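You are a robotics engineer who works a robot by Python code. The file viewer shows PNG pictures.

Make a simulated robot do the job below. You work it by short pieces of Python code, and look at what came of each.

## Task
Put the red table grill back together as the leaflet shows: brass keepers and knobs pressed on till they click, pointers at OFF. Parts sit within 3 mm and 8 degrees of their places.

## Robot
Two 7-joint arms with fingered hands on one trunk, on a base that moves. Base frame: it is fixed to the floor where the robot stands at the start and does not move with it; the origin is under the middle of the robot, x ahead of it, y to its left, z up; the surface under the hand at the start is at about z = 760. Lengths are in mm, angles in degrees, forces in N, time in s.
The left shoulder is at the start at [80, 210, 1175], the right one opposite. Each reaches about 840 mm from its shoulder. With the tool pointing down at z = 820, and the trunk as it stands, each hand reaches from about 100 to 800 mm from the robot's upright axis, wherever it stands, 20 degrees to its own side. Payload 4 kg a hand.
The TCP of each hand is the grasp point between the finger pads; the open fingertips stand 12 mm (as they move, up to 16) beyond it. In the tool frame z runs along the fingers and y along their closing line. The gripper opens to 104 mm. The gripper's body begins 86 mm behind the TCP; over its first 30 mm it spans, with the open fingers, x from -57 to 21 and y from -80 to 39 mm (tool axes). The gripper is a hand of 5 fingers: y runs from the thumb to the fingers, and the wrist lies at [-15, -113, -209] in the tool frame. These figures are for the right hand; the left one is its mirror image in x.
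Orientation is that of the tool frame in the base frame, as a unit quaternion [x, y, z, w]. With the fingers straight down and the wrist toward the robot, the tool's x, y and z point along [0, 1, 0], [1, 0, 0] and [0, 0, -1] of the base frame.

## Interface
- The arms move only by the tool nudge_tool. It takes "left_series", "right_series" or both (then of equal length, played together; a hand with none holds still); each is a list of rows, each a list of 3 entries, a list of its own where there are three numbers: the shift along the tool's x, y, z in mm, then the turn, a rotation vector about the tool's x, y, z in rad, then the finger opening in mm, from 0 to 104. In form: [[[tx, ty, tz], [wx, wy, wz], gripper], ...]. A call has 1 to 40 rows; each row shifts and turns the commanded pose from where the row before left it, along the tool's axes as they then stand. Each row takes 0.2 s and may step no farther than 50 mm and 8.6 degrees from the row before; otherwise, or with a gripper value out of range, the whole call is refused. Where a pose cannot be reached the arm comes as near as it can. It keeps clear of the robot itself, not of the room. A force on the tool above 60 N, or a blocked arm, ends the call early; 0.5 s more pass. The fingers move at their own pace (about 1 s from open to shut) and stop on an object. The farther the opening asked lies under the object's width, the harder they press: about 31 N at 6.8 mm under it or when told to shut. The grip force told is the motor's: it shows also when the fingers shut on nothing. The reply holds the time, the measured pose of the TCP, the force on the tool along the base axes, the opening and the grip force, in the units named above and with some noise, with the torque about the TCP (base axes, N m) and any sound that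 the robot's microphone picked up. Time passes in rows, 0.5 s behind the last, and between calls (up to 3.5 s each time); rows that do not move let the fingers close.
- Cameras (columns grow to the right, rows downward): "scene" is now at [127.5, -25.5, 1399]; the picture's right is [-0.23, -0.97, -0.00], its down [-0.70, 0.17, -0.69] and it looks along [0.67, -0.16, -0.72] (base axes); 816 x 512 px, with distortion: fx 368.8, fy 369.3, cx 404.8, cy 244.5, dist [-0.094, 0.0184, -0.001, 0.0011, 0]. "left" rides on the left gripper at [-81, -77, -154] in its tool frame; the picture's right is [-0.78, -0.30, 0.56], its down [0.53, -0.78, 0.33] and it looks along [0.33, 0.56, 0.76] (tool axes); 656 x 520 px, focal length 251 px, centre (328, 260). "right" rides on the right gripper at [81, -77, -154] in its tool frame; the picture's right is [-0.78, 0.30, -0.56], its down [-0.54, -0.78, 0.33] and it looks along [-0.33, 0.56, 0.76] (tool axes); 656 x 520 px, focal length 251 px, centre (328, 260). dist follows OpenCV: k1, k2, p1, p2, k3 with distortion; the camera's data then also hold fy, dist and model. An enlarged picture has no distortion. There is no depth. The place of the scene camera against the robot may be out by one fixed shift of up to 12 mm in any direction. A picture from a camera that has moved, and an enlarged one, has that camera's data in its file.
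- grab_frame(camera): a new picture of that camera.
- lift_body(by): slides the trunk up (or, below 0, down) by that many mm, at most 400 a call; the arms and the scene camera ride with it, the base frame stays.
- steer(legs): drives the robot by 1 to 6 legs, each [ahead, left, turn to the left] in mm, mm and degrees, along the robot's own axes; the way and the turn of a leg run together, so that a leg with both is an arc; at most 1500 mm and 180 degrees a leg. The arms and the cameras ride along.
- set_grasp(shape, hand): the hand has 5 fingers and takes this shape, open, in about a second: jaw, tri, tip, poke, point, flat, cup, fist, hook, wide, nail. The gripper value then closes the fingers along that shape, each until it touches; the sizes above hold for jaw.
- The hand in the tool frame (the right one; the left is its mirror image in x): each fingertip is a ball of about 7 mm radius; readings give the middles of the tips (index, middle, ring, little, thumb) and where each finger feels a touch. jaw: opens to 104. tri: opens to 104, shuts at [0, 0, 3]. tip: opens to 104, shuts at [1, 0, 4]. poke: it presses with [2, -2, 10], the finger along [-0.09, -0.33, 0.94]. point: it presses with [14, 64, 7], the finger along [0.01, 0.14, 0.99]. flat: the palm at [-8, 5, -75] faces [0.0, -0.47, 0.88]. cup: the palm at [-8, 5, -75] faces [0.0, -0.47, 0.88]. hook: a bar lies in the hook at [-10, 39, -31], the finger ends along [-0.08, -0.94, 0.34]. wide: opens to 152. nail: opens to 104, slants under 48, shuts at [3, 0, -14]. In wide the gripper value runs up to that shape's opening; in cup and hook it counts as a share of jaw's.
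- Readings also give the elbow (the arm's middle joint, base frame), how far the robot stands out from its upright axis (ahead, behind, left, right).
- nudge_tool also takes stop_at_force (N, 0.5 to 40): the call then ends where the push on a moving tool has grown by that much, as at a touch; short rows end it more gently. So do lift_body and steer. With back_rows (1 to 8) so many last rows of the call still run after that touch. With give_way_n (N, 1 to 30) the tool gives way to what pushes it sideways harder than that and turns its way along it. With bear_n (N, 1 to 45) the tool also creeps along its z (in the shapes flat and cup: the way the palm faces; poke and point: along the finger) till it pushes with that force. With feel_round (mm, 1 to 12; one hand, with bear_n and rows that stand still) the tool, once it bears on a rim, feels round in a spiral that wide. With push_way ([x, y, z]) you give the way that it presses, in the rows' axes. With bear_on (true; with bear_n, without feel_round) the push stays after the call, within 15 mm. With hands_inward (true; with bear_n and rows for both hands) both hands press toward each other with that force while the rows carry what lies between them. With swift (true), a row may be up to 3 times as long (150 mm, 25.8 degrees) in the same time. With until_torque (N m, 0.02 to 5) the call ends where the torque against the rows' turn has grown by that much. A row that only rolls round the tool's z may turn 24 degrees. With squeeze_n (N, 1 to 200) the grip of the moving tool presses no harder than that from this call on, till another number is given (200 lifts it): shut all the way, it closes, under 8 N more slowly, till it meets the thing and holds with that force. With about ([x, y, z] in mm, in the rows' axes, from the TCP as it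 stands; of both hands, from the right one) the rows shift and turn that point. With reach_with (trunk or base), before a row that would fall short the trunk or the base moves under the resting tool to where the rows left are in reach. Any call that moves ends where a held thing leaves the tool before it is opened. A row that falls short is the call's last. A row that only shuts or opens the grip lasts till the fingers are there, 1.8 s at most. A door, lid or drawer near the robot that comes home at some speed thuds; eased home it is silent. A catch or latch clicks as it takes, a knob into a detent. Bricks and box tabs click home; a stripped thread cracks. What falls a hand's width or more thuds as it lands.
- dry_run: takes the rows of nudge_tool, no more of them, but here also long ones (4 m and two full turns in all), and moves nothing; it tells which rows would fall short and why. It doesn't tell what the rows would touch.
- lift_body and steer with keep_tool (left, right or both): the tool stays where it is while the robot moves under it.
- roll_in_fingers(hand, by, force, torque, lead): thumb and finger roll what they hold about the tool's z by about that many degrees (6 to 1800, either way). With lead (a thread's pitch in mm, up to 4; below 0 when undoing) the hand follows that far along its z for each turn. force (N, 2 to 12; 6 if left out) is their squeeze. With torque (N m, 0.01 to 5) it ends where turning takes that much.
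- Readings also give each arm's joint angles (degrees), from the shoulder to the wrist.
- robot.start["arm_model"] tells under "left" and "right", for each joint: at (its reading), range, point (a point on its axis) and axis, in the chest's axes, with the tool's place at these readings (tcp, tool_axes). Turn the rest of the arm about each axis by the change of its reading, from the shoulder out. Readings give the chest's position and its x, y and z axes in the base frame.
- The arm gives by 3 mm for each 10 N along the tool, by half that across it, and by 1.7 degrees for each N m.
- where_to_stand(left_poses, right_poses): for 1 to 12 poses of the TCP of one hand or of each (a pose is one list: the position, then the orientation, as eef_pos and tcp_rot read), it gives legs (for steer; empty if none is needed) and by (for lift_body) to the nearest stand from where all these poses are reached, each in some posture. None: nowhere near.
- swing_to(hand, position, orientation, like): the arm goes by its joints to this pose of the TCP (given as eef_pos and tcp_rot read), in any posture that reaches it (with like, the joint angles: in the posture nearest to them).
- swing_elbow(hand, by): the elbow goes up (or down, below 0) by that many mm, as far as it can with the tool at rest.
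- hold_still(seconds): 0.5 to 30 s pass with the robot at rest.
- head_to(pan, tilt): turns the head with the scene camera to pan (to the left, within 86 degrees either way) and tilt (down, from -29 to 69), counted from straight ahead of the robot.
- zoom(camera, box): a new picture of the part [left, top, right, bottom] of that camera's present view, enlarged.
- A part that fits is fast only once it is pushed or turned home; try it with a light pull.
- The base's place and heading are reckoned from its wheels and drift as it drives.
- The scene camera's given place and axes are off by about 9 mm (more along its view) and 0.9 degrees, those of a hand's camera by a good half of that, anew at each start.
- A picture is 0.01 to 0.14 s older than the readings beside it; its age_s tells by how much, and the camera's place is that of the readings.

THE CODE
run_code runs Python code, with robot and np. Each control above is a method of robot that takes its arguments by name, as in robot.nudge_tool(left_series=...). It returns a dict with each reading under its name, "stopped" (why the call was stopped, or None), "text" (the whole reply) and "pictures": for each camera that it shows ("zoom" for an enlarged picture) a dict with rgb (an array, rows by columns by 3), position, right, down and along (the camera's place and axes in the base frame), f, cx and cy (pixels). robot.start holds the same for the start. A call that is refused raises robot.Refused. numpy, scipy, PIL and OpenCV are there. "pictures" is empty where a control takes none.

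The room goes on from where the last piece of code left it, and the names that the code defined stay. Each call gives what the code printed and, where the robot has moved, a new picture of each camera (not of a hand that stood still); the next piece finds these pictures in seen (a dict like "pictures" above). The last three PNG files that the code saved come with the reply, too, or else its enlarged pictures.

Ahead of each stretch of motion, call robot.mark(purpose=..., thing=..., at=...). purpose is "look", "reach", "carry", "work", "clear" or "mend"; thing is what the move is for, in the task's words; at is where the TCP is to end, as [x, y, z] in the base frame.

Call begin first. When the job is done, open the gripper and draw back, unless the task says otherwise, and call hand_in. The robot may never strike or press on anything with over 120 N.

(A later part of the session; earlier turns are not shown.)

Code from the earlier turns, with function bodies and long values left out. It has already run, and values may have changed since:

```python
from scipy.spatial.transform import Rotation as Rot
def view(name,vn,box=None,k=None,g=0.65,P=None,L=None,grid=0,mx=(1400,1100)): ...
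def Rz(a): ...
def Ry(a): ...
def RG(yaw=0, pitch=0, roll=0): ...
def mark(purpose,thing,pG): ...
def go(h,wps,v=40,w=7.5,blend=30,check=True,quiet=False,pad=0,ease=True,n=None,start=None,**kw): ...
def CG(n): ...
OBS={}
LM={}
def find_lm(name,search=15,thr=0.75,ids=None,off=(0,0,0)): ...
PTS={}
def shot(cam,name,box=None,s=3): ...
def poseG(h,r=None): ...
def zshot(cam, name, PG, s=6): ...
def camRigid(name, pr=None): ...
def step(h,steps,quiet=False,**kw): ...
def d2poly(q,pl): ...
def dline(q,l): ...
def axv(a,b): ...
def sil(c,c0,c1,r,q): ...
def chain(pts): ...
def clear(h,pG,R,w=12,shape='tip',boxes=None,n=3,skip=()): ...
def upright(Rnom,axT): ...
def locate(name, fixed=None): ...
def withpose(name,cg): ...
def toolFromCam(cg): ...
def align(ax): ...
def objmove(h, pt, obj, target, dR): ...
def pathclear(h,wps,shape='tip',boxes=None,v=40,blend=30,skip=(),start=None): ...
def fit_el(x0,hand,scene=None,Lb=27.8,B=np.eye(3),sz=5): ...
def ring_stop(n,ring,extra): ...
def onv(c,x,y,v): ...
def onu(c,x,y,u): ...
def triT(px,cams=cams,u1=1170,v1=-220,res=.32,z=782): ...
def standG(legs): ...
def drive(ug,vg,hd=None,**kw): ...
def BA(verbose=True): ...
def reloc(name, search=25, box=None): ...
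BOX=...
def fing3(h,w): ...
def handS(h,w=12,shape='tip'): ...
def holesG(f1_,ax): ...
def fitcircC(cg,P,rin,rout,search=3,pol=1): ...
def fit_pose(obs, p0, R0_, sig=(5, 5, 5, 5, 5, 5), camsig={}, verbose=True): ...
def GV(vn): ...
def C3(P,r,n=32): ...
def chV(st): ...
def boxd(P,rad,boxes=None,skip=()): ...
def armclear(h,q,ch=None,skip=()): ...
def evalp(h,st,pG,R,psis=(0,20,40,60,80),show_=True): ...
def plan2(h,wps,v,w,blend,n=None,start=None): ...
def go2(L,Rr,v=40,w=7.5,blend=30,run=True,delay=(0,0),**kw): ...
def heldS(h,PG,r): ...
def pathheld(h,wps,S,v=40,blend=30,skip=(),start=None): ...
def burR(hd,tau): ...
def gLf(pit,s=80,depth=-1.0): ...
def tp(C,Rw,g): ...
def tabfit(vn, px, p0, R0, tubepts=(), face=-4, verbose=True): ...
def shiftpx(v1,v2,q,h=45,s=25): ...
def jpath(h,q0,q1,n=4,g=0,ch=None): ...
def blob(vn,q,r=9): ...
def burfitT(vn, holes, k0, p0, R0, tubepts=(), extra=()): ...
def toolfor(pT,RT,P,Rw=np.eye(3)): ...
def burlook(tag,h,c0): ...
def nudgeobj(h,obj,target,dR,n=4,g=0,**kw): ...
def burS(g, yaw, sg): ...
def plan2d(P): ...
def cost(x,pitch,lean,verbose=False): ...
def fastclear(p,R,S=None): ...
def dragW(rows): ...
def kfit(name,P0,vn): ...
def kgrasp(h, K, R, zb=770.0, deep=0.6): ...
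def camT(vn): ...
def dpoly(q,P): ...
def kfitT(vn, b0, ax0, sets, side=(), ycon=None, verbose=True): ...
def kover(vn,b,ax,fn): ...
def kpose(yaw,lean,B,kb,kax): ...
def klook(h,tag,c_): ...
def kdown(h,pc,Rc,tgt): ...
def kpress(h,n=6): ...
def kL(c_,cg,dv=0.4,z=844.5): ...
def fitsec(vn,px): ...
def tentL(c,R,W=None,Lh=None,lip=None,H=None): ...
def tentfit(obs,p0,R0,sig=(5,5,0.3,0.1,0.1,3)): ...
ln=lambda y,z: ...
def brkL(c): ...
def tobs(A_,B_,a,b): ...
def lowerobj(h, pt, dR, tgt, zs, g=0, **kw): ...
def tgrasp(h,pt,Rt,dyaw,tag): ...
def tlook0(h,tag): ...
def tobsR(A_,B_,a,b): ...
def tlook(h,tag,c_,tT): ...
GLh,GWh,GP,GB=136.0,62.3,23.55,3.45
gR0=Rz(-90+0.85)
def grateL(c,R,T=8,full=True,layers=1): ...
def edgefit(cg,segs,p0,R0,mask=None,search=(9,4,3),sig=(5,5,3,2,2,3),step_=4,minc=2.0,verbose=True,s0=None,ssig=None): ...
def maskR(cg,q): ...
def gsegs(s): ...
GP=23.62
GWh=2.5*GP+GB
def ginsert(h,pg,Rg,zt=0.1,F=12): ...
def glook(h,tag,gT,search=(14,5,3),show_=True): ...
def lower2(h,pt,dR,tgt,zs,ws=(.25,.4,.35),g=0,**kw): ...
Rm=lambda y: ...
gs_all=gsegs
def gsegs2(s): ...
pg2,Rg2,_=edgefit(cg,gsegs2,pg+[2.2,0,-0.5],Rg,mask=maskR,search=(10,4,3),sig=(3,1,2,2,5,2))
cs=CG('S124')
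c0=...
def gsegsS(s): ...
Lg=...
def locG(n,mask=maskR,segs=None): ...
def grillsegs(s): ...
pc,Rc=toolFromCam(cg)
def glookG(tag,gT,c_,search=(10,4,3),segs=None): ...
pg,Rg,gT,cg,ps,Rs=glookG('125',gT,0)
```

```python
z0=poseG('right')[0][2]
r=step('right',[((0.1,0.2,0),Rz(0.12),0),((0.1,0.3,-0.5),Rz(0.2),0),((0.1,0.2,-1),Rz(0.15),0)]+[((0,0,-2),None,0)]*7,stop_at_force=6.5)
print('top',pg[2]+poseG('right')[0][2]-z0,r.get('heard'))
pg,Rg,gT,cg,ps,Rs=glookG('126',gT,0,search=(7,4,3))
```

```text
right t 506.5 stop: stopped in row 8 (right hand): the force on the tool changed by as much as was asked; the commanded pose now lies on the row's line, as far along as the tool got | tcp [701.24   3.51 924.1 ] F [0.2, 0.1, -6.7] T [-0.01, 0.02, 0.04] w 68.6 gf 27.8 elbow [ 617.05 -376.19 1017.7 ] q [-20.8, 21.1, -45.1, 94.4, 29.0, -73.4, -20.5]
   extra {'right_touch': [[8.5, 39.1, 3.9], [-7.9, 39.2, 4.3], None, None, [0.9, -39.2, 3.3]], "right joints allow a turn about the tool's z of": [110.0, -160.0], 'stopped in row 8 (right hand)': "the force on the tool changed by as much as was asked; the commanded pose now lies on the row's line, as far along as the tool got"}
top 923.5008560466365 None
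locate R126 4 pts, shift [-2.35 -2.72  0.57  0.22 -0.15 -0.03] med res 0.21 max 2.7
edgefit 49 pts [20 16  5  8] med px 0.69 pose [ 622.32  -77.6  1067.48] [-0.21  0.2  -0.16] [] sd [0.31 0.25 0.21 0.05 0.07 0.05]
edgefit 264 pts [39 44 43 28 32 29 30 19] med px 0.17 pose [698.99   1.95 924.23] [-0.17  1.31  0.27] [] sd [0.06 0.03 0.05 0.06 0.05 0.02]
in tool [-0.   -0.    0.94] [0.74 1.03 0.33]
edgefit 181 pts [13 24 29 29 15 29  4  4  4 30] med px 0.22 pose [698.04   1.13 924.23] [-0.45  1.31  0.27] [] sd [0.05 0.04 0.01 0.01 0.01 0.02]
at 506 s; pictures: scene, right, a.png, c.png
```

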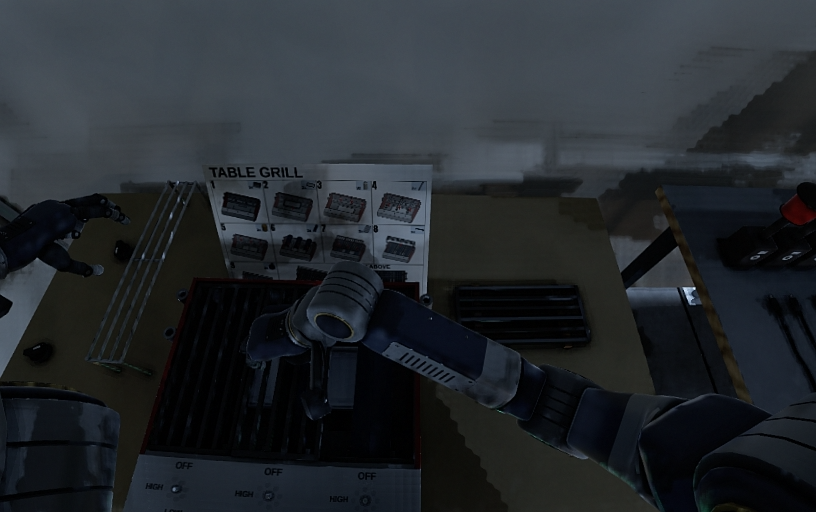

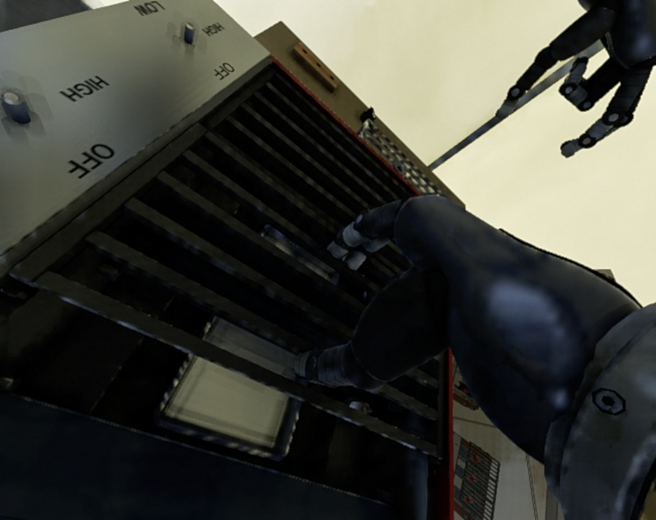

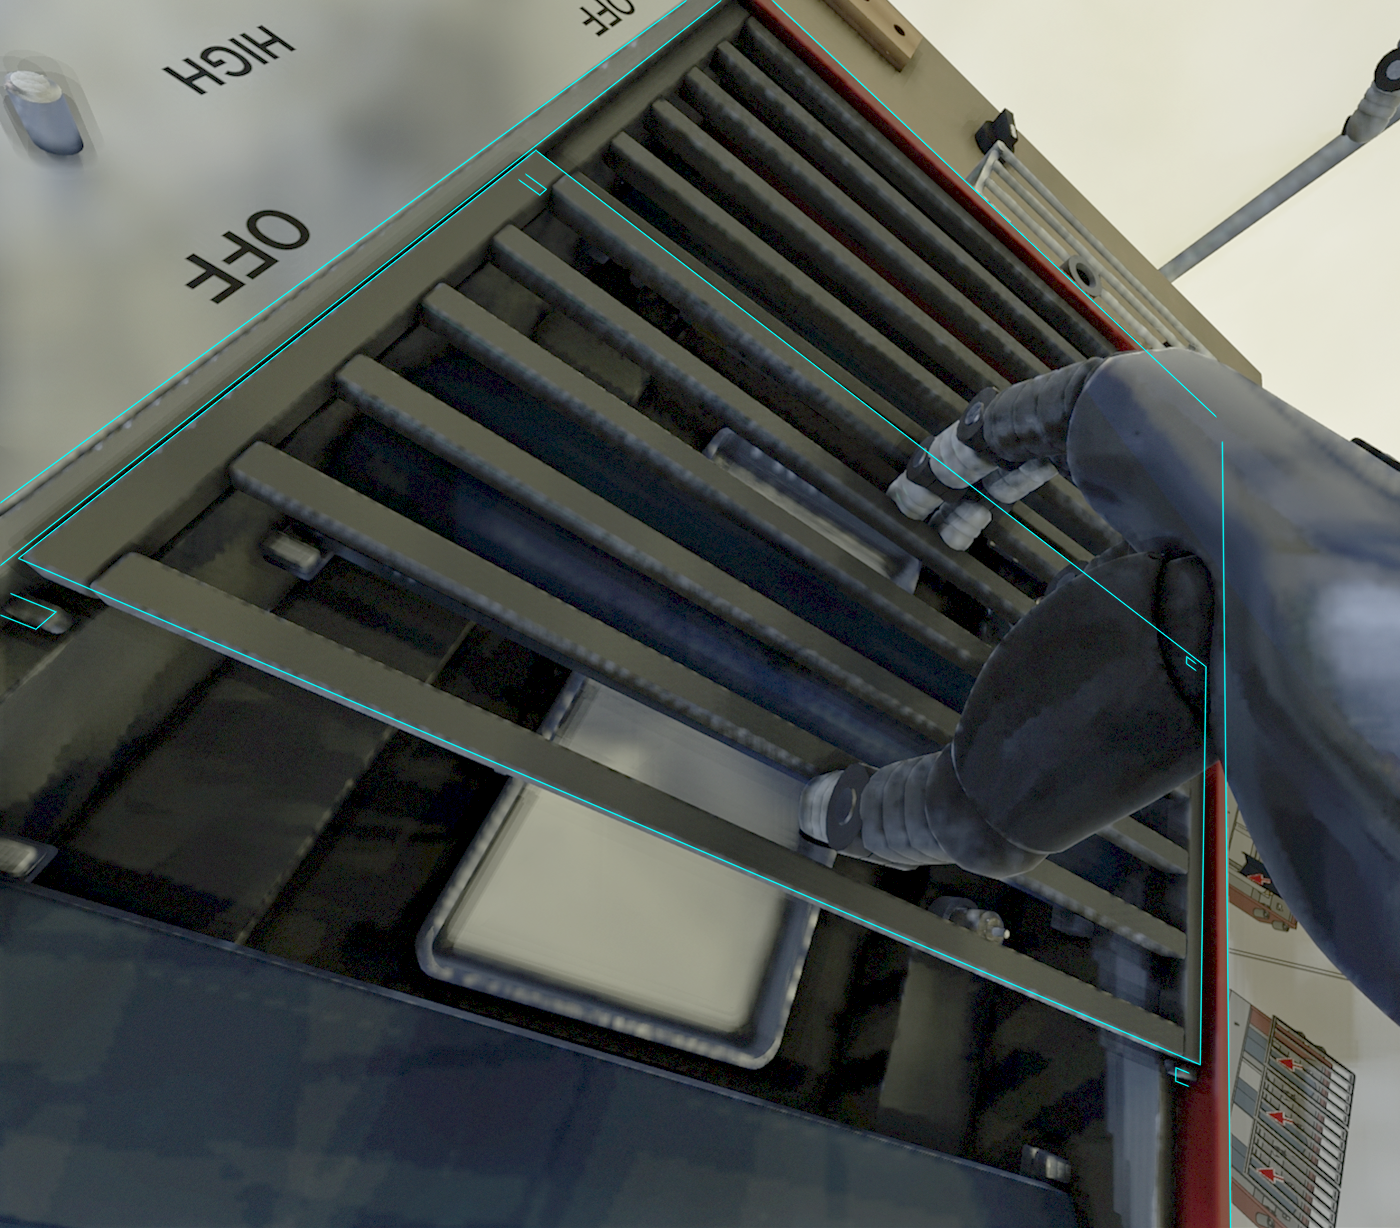

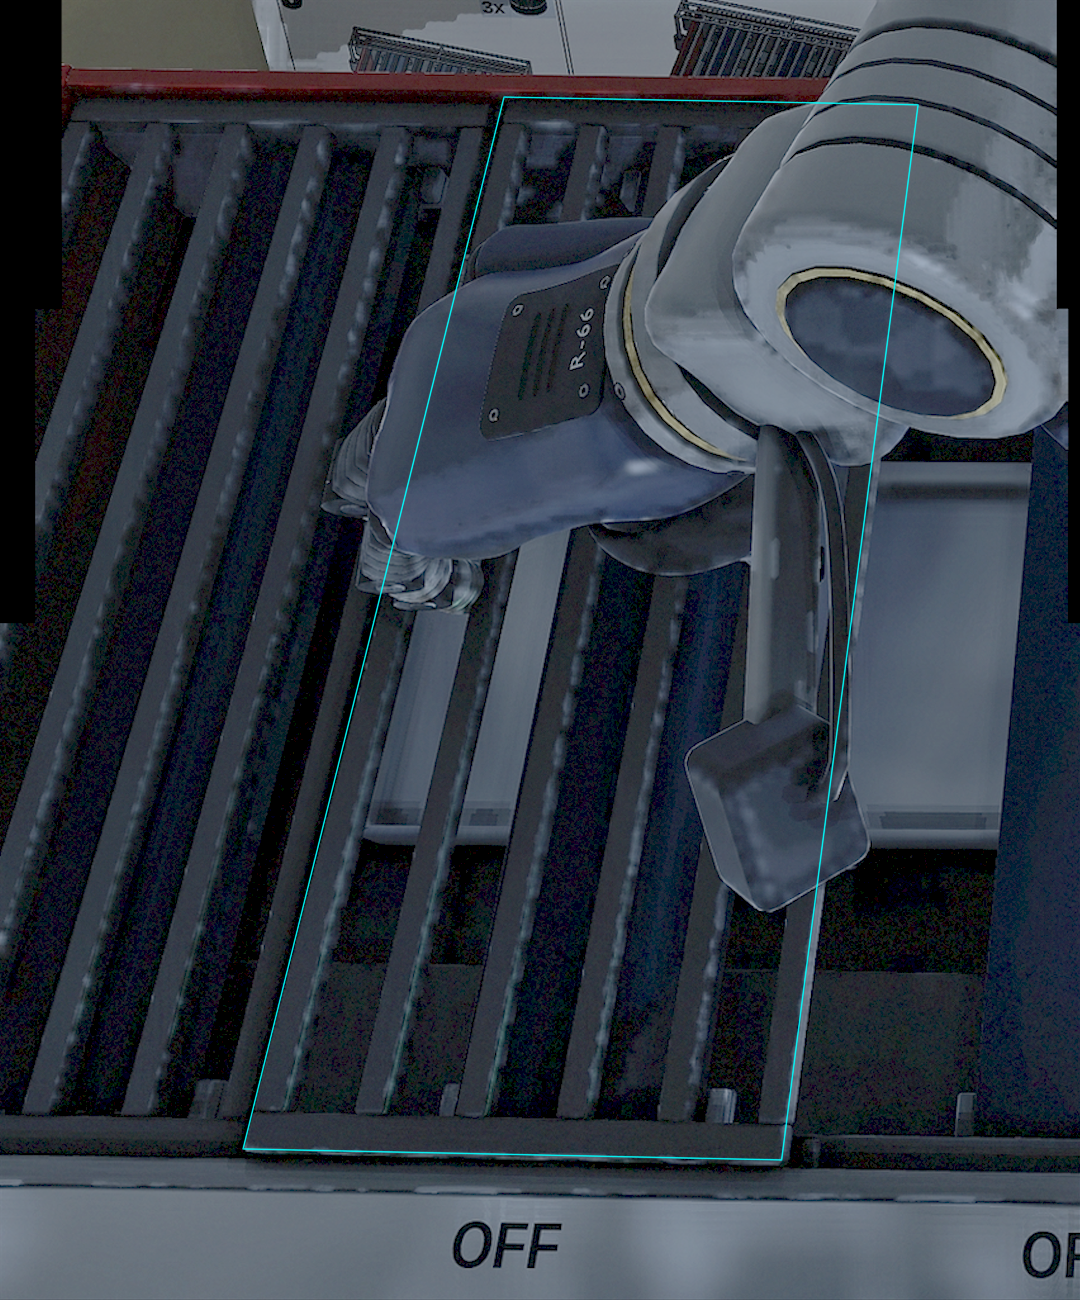

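```python
z0=poseG('right')[0][2]
r=step('right',[((0,-0.6,0),Rz(0.15),0),((0,-0.7,0),Rz(0.15),0),((0,-0.2,-0.5),None,0)]+[((0,0,-1.6),None,0)]*6,stop_at_force=6)
print('top',pg[2]+poseG('right')[0][2]-z0,r.get('heard'))
pg,Rg,gT,cg,ps,Rs=glookG('127',gT,0,search=(9,4,3))
```

```text
right t 508.6 stop: stopped in row 8 (right hand): the force on the tool changed by as much as was asked; the commanded pose now lies on the row's line, as far along as the tool got | tcp [701.33   2.7  921.1 ] F [-0.3, -0.1, -6.5] T [0.06, -0.01, -0.02] w 68.6 gf 28.0 elbow [ 616.29 -377.3  1016.3 ] q [-20.5, 20.7, -45.1, 94.1, 29.4, -73.1, -21.6]
   extra {'right_touch': [[9.1, 39.0, 4.0], [-7.8, 39.4, 4.1], None, None, [0.1, -38.8, 3.1]], "right joints allow a turn about the tool's z of": [210.0, -160.0], 'stopped in row 8 (right hand)': "the force on the tool changed by as much as was asked; the commanded pose now lies on the row's line, as far along as the tool got"}
top 921.2259827502777 None
locate R127 4 pts, shift [-2.39 -2.52  0.28  0.04 -0.13 -0.01] med res 0.19 max 2.5
edgefit 48 pts [19 17  4  8] med px 0.21 pose [ 624.04  -79.21 1063.17] [ 0.05  0.06 -0.01] [] sd [0.2  0.24 0.15 0.03 0.05 0.03]
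edgefit 249 pts [39 45 43 22 32 29 21 18] med px 0.10 pose [698.99   0.19 921.42] [ 0.24 -0.    0.09] [] sd [0.07 0.03 0.05 0.06 0.04 0.02]
in tool [-0.23  0.03  1.02] [ 0.75 -0.5   0.08]
edgefit 181 pts [17 26 29 29 15 29  4  4  4 24] med px 0.29 pose [699.64  -0.13 921.42] [ 0.25 -0.    0.08] [] sd [0.07 0.04 0.01 0.01 0.01 0.03]
at 509 s; pictures: scene, right, a.png, c.png
```

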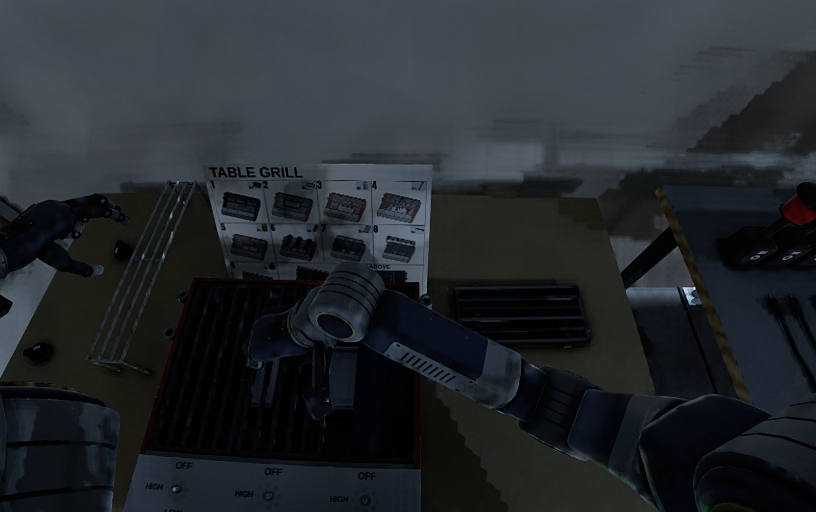

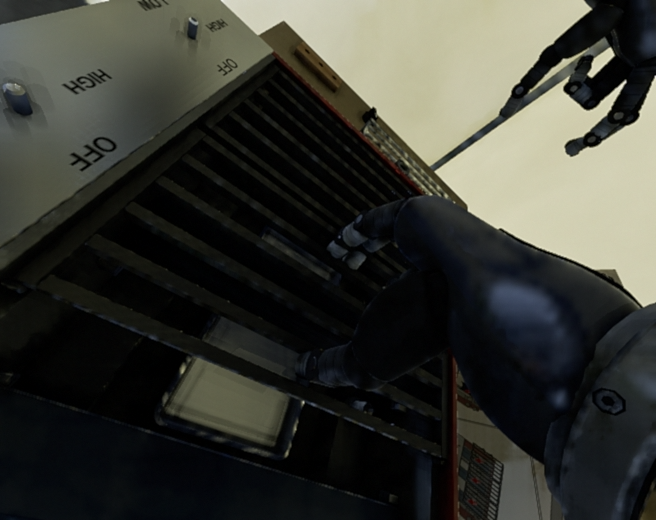

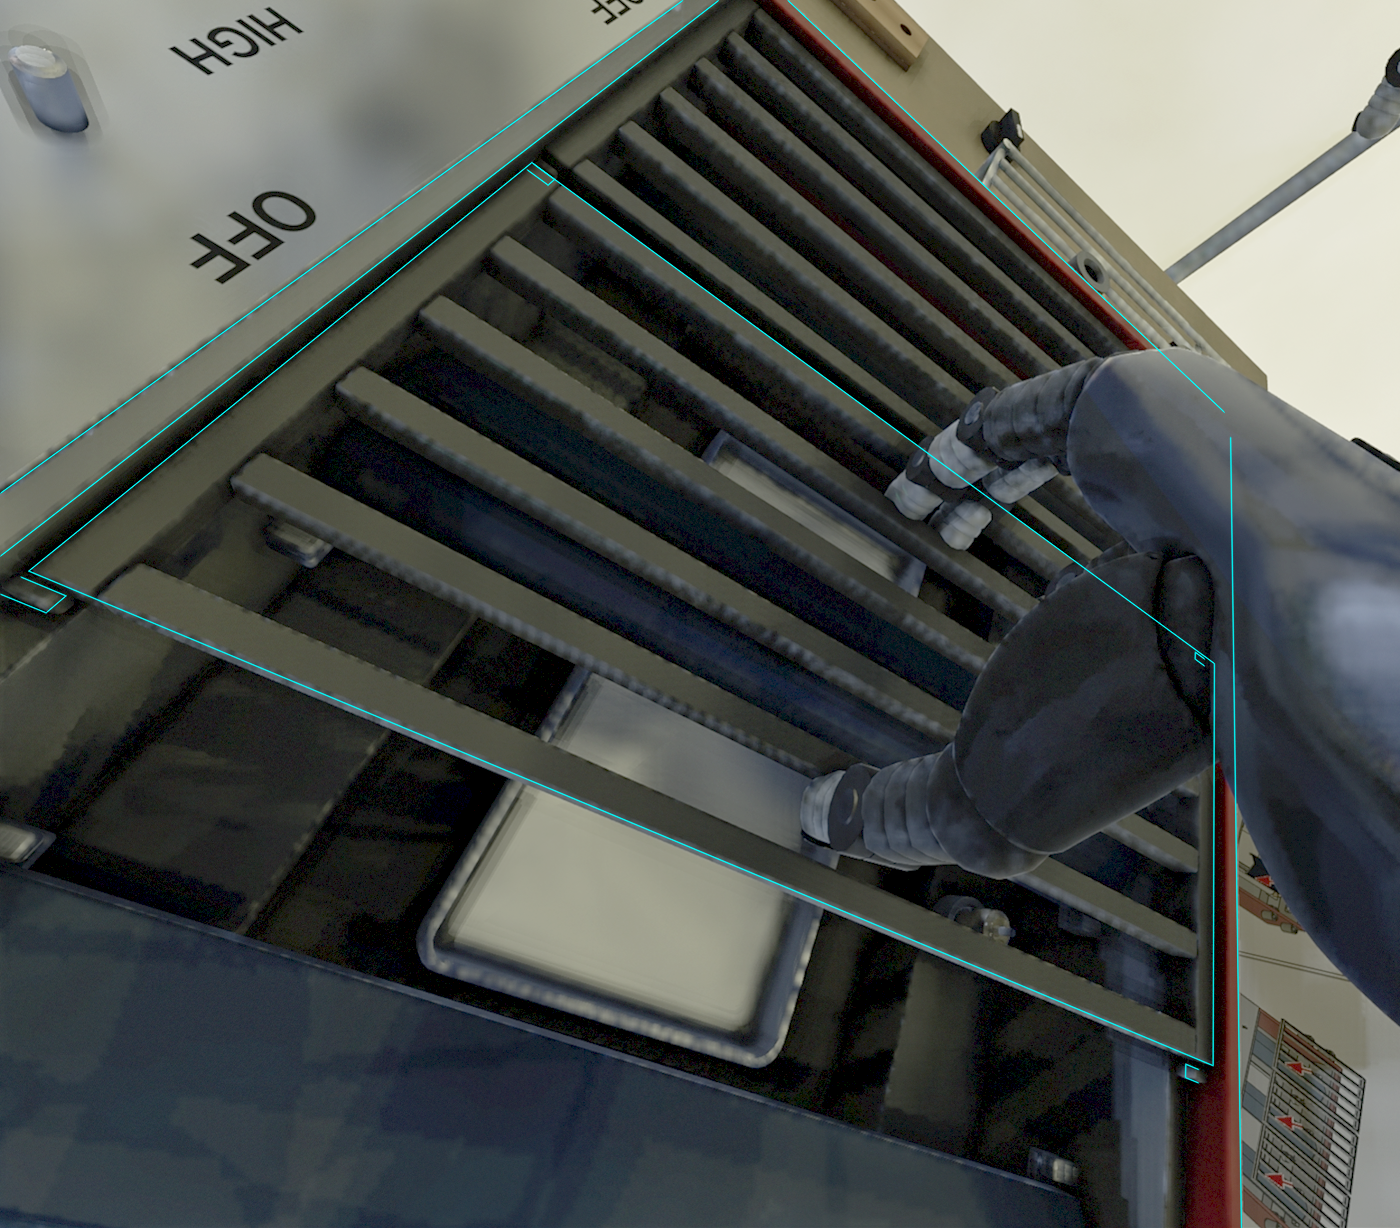

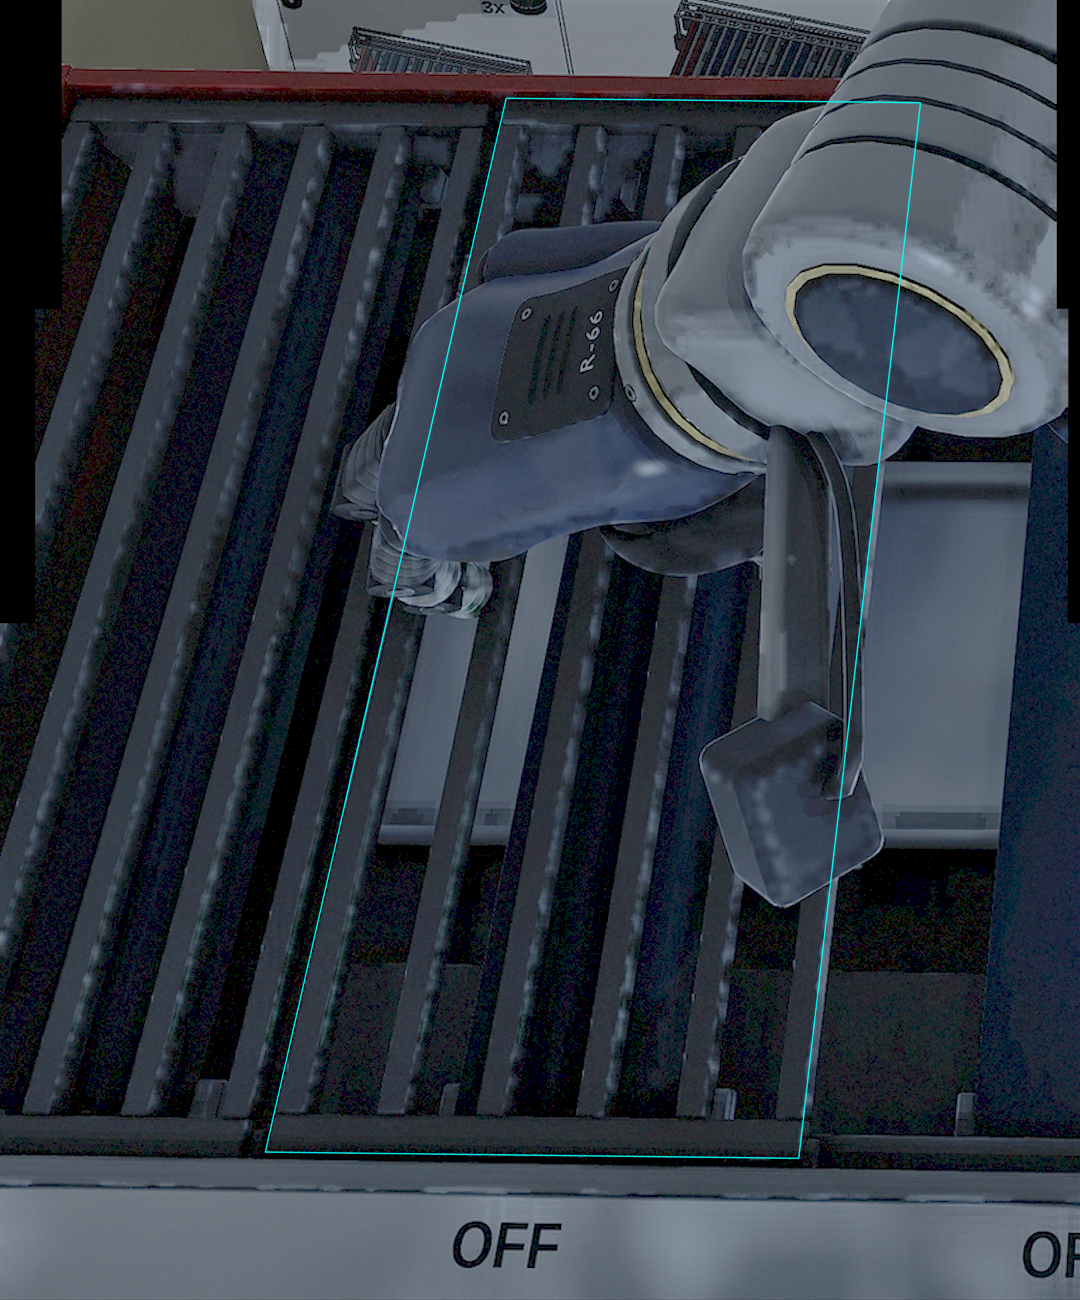

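```python
mark('clear','grate',[699,1,945])
r=step('right',[((-0.2,0,-1.8),None,0),((0,0,-1.5),None,0),((0,0,0),None,77),((0,0,0),None,77),((0,0,3),None,77),((0,0,6),None,77),((0,0,10),None,77)]);print(r.get('heard'))
BOX['g0']=([562,-63,911],[834,63,921])
wps=[([700,-15,968],RG(90,0.4,0),80),([712,-200,972],RG(80,0.4,0),84),([790,-380,955],RG(30,0.4,0),84),([840,-418,865],RG(2,0.4,0),84),([842.0,-419.5,800],RG(0.85,0.4,0),76)]
print(pathclear('right',wps,'tri',blend=40,skip=('g0','g130')))
mark('reach','grate',[842.3,-419.8,779])
r=go('right',wps,v=40,blend=40,pad=2);print(r['right_fingertips'])
p,R=poseG('right');pg,Rg,gT0=glook('right','128',(R.T@(np.array([842.3,-420,780.3])-p),R.T@gR0))
```

```text
right t 510.8 stop: None | tcp [700.02   2.18 934.7 ] F [1.1, -0.6, 0.2] T [-0.03, 0.0, -0.04] w 78.4 gf 0.1 elbow [ 622.54 -375.9  1019.6 ] q [-20.9, 22.2, -44.7, 95.6, 29.9, -75.5, -20.2]
   extra {"right joints allow a turn about the tool's z of": [110.0, -170.0]}
None
((9.2, 'grates', [-0.0, -45.0, 3.0]), [842.0, -419.0, 800.0])
right t 515.4 stop: None | tcp [ 843.84 -420.3   801.4 ] F [-0.6, 0.3, 0.8] T [-0.04, 0.0, 0.01] w 74.3 gf 0.0 elbow [ 438.77 -353.32 1016.7 ] q [29.0, -15.0, -13.1, 99.5, 10.3, -49.7, -22.6]
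   extra {'left_mean force': [-0.15, -0.34, -0.37], 'right_mean force': [0.1, -0.24, 0.07], "right joints allow a turn about the tool's z of": [120.0, -210.0]}
[[8.5, 44.7, 3.9], [-8.0, 45.3, 4.1], [-24.5, -6.7, -56.5], [-37.4, -8.3, -62.0], [0.1, -45.1, 3.6]]
edgefit 292 pts [62 41 43 41 44 32 29] med px 0.25 pose [ 842.39 -419.    778.97] [-88.82   0.01   0.43] [] sd [0.05 0.09 0.15 0.07 0.15 0.02]
in tool [ 1.28 -1.52 22.42] [-0.19 -0.09 -0.17]
at 515 s; pictures: scene, right, a.png
```

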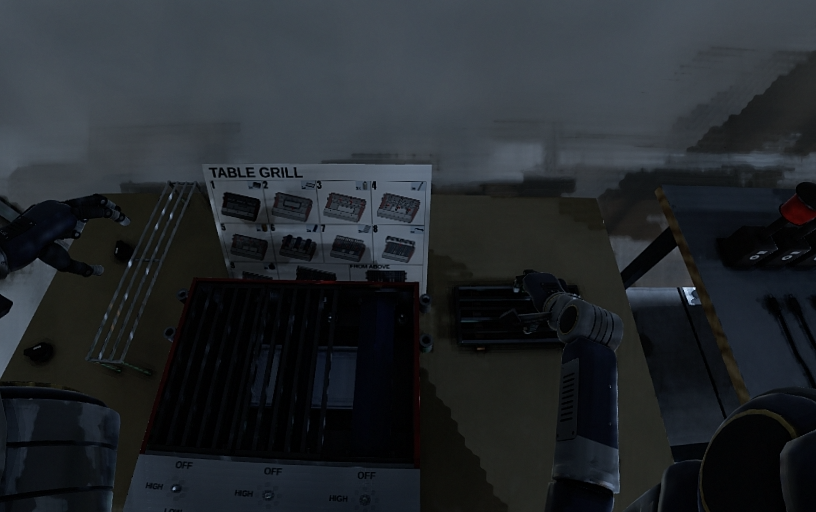

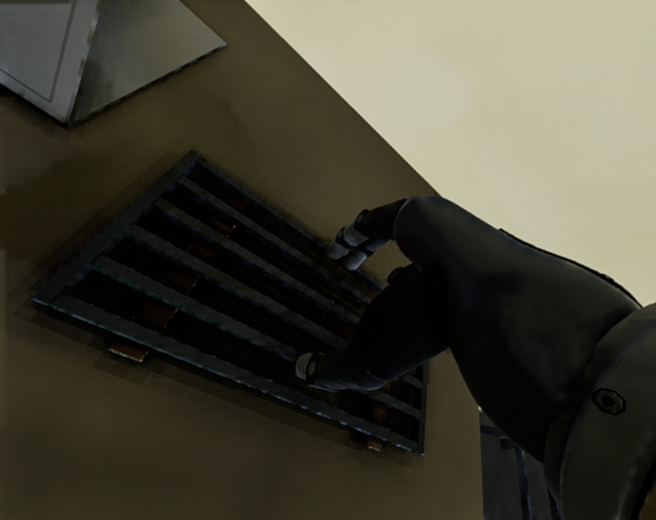

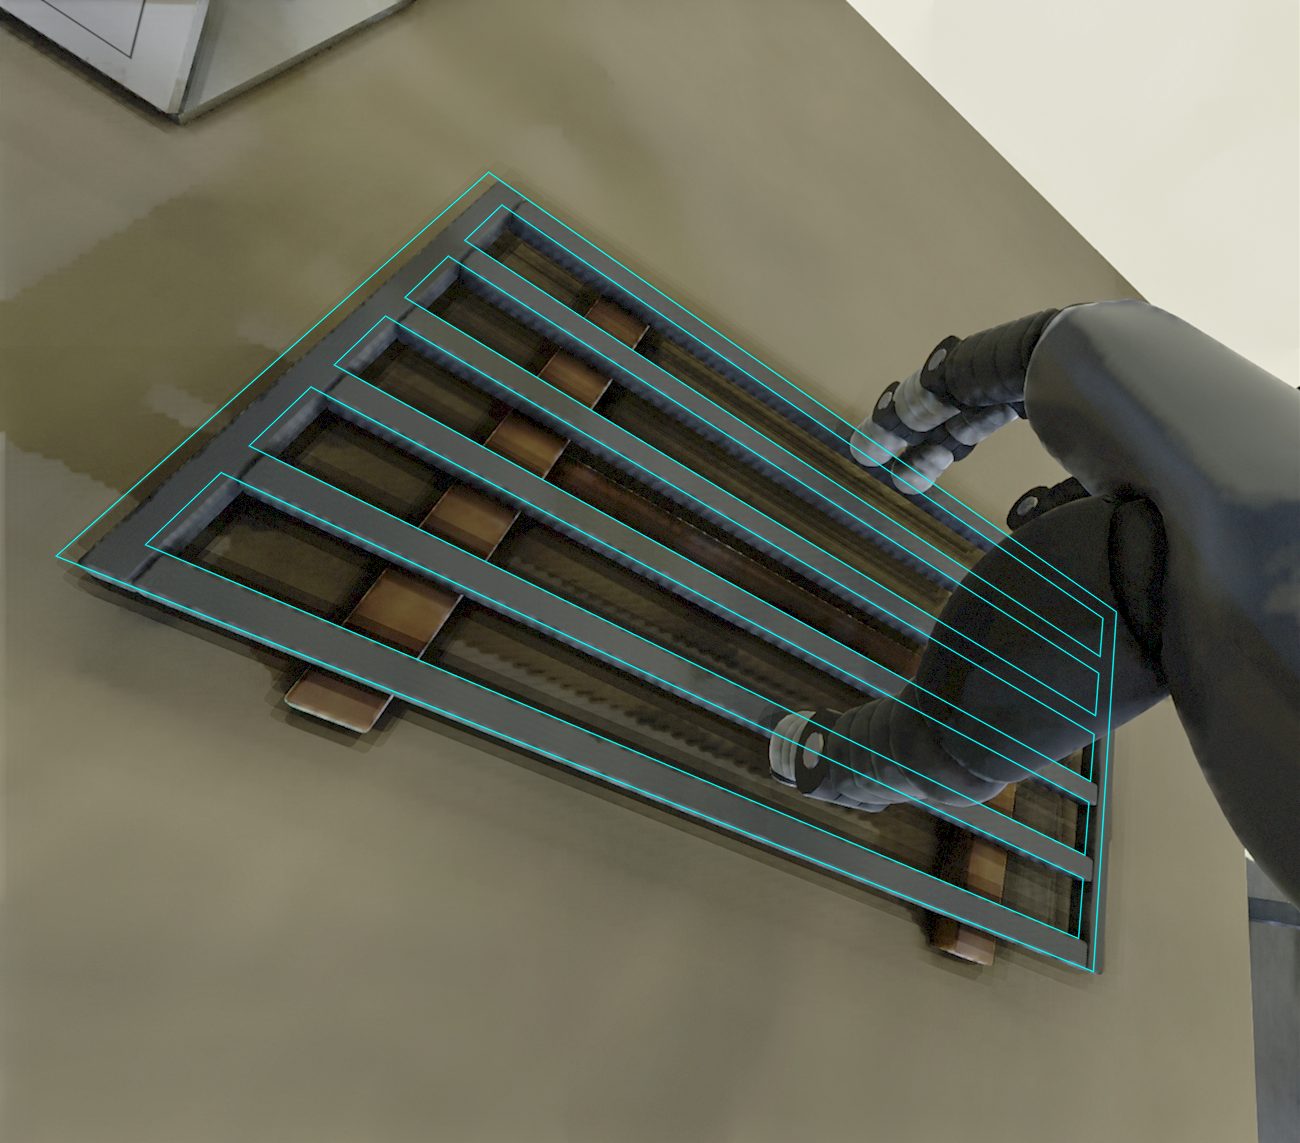

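```python
def gsegs3(s):
    S=gs_all(s);return S[:5]+[(S[5][0],S[5][1],1),(S[6][0],S[6][1],1),(S[7][0],S[7][1],-1)]
cg=camRigid('R128');pg,Rg,_=edgefit(cg,gsegs3,pg+[0,-3,0.5],gR0,mask=maskR,search=(14,5,3));p,R=poseG('right');print(R.T@(pg-p))
view(cg,'b',g=0.45,L=grateL(pg,Rg,0),mx=(1100,1000))
assert abs(pg[2]-780)<1.6 and abs(pg[1]+421.5)<2
gsegs=gsegs3
r=ginsert('right',pg,Rg,zt=-2.4,F=14)
r=step('right',[((-0.4,0,-1.6),Ry(0.3),76),((0,0,-1.6),None,76),((0,0,0),None,0),((0,0,0),None,0),((0,0,0),None,0),((0,0,0),None,0)],squeeze_n=26);print(r['right_fingertips'])
p,R=poseG('right');pg,Rg,gT=glook('right','129',(R.T@(pg-p),R.T@Rg))
```

```text
edgefit 286 pts [62 42 43 41 42 17 21 18] med px 0.19 pose [ 842.3  -421.75  779.46] [-88.86  -0.12  -0.06] [] sd [0.03 0.07 0.06 0.05 0.08 0.02]
[-1.46 -1.66 21.93]
move [ -1.14  -1.43 -24.34] 0.12976396556435543
right t 517.8 stop: None | tcp [ 842.57 -421.84  780.8 ] F [-2.1, -1.3, 5.1] T [-0.11, -0.23, -0.05] w 78.4 gf 0.0 elbow [ 438.77 -353.32 1016.7 ] q [28.7, -15.1, -12.2, 95.2, 12.0, -44.9, -24.8]
   extra {'right_touch': [None, [-9.1, 50.8, 0.6], None, None, [-0.3, -39.2, 4.1]], "right joints allow a turn about the tool's z of": [160.0, -180.0]}
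right t 519.4 stop: None | tcp [ 842.53 -423.4   779.2 ] F [-1.0, 0.2, 8.0] T [-0.1, -0.17, -0.03] w 71.5 gf 26.2 elbow [ 438.77 -353.32 1016.7 ] q [28.7, -15.0, -12.0, 94.8, 12.3, -44.4, -25.1]
   extra {'left_mean force': [0.07, 0.06, 0.51], 'right_mean force': [-0.98, 0.51, 7.9], 'right_touch': [[8.7, 37.8, 4.2], [-8.3, 41.4, 2.9], None, None, [-0.5, -40.1, 3.4]], "right joints allow a turn about the tool's z of": [160.0, -180.0]}
[[8.8, 41.8, 3.9], [-7.8, 42.7, 2.5], [-24.3, -4.6, -64.9], [-37.5, -6.4, -70.5], [0.0, -45.3, 3.1]]
edgefit 292 pts [55 45 43 39 32 30 30 18] med px 0.22 pose [ 841.58 -422.35  780.24] [-88.87  -0.12  -0.24] [] sd [0.03 0.09 0.06 0.05 0.07 0.02]
in tool [ 1.06 -0.92 -1.06] [ 1.13 -0.14 -0.2 ]
at 519 s; pictures: scene, right, b.png, a.png
```

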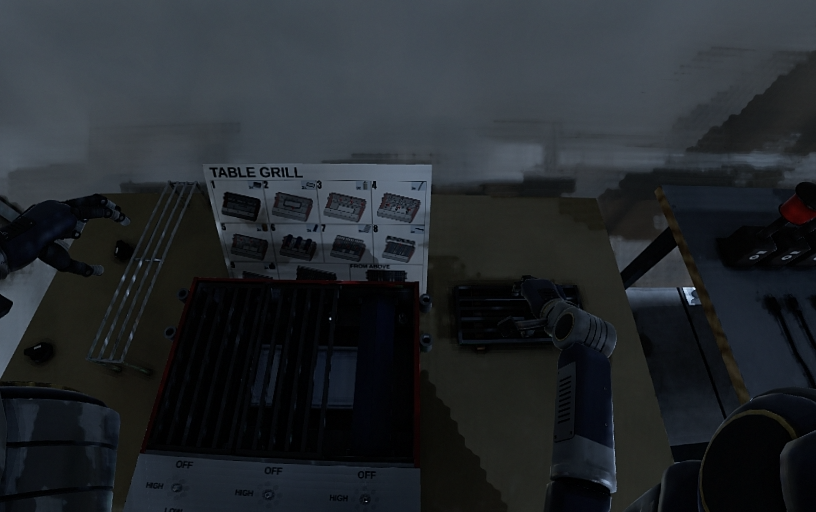

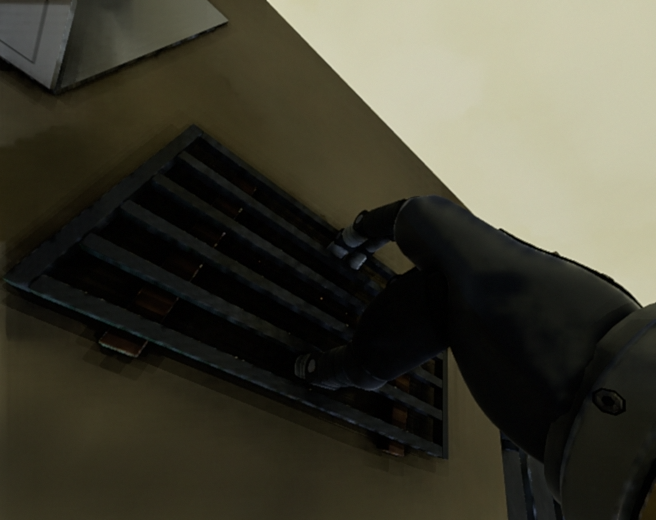

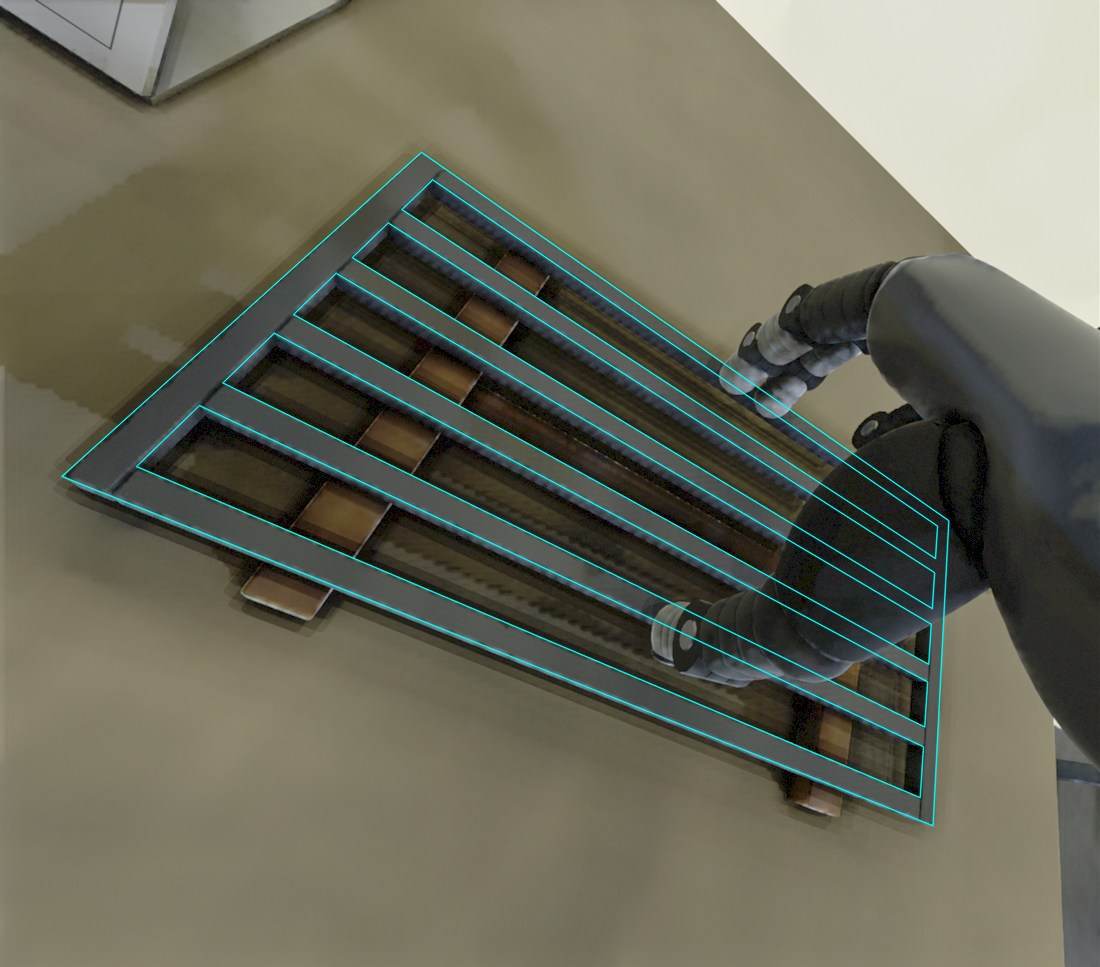

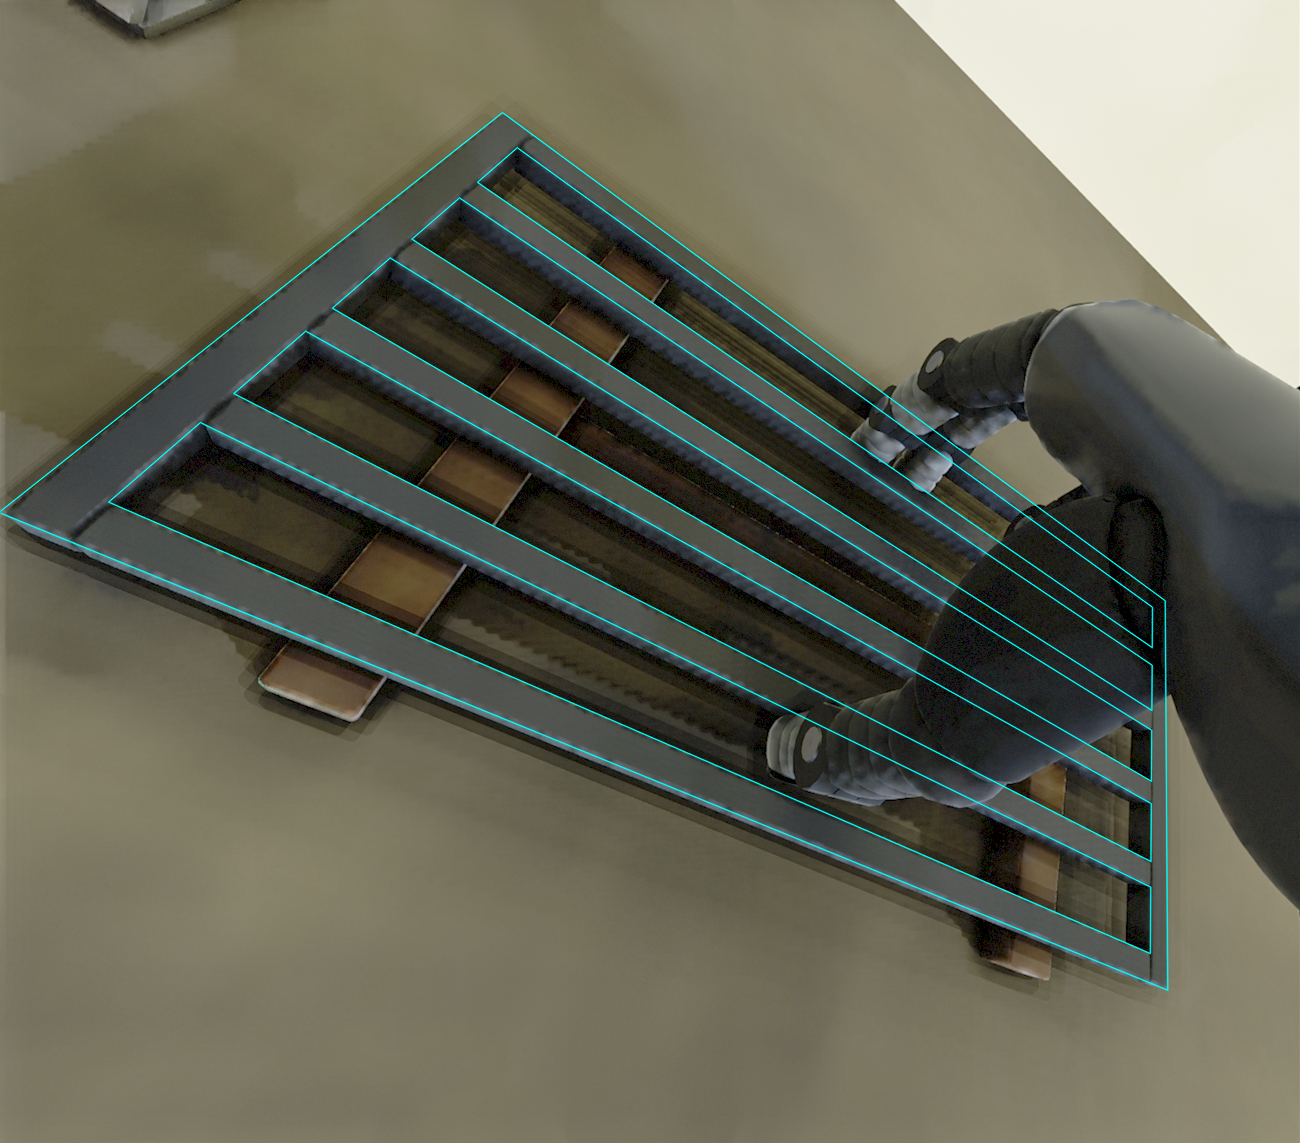

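```python
mark('carry','grate',[698,-130,923])
r=step('right',[((0,0,3),None,0),((0,0,4),None,0),((0,0,5),None,0),((0,0,6),None,0),((0,0,4),None,0),((0,0,0),None,0)])
pg,Rg,gT=glook('right','130',gT)
```

```text
right t 520.7 stop: None | tcp [ 841.84 -422.23  796.  ] F [-0.2, 0.1, -8.6] T [-0.05, -0.01, -0.02] w 71.6 gf 25.7 elbow [ 438.77 -353.32 1016.7 ] q [28.6, -15.1, -12.3, 98.6, 10.9, -48.9, -23.4]
   extra {'right_touch': [[9.1, 38.2, 4.9], [-7.9, 37.9, 2.6], None, None, [-0.1, -39.4, 3.0]], "right joints allow a turn about the tool's z of": [130.0, -210.0]}
edgefit 207 pts [26 38 38 22  6 30 29 18] med px 0.18 pose [ 840.92 -421.4   795.73] [-88.59  -0.56  -1.06] [] sd [0.03 0.07 0.05 0.05 0.07 0.02]
in tool [ 0.85 -0.91  0.27] [ 1.06 -0.56 -0.23]
at 521 s; pictures: scene, right, a.png
```

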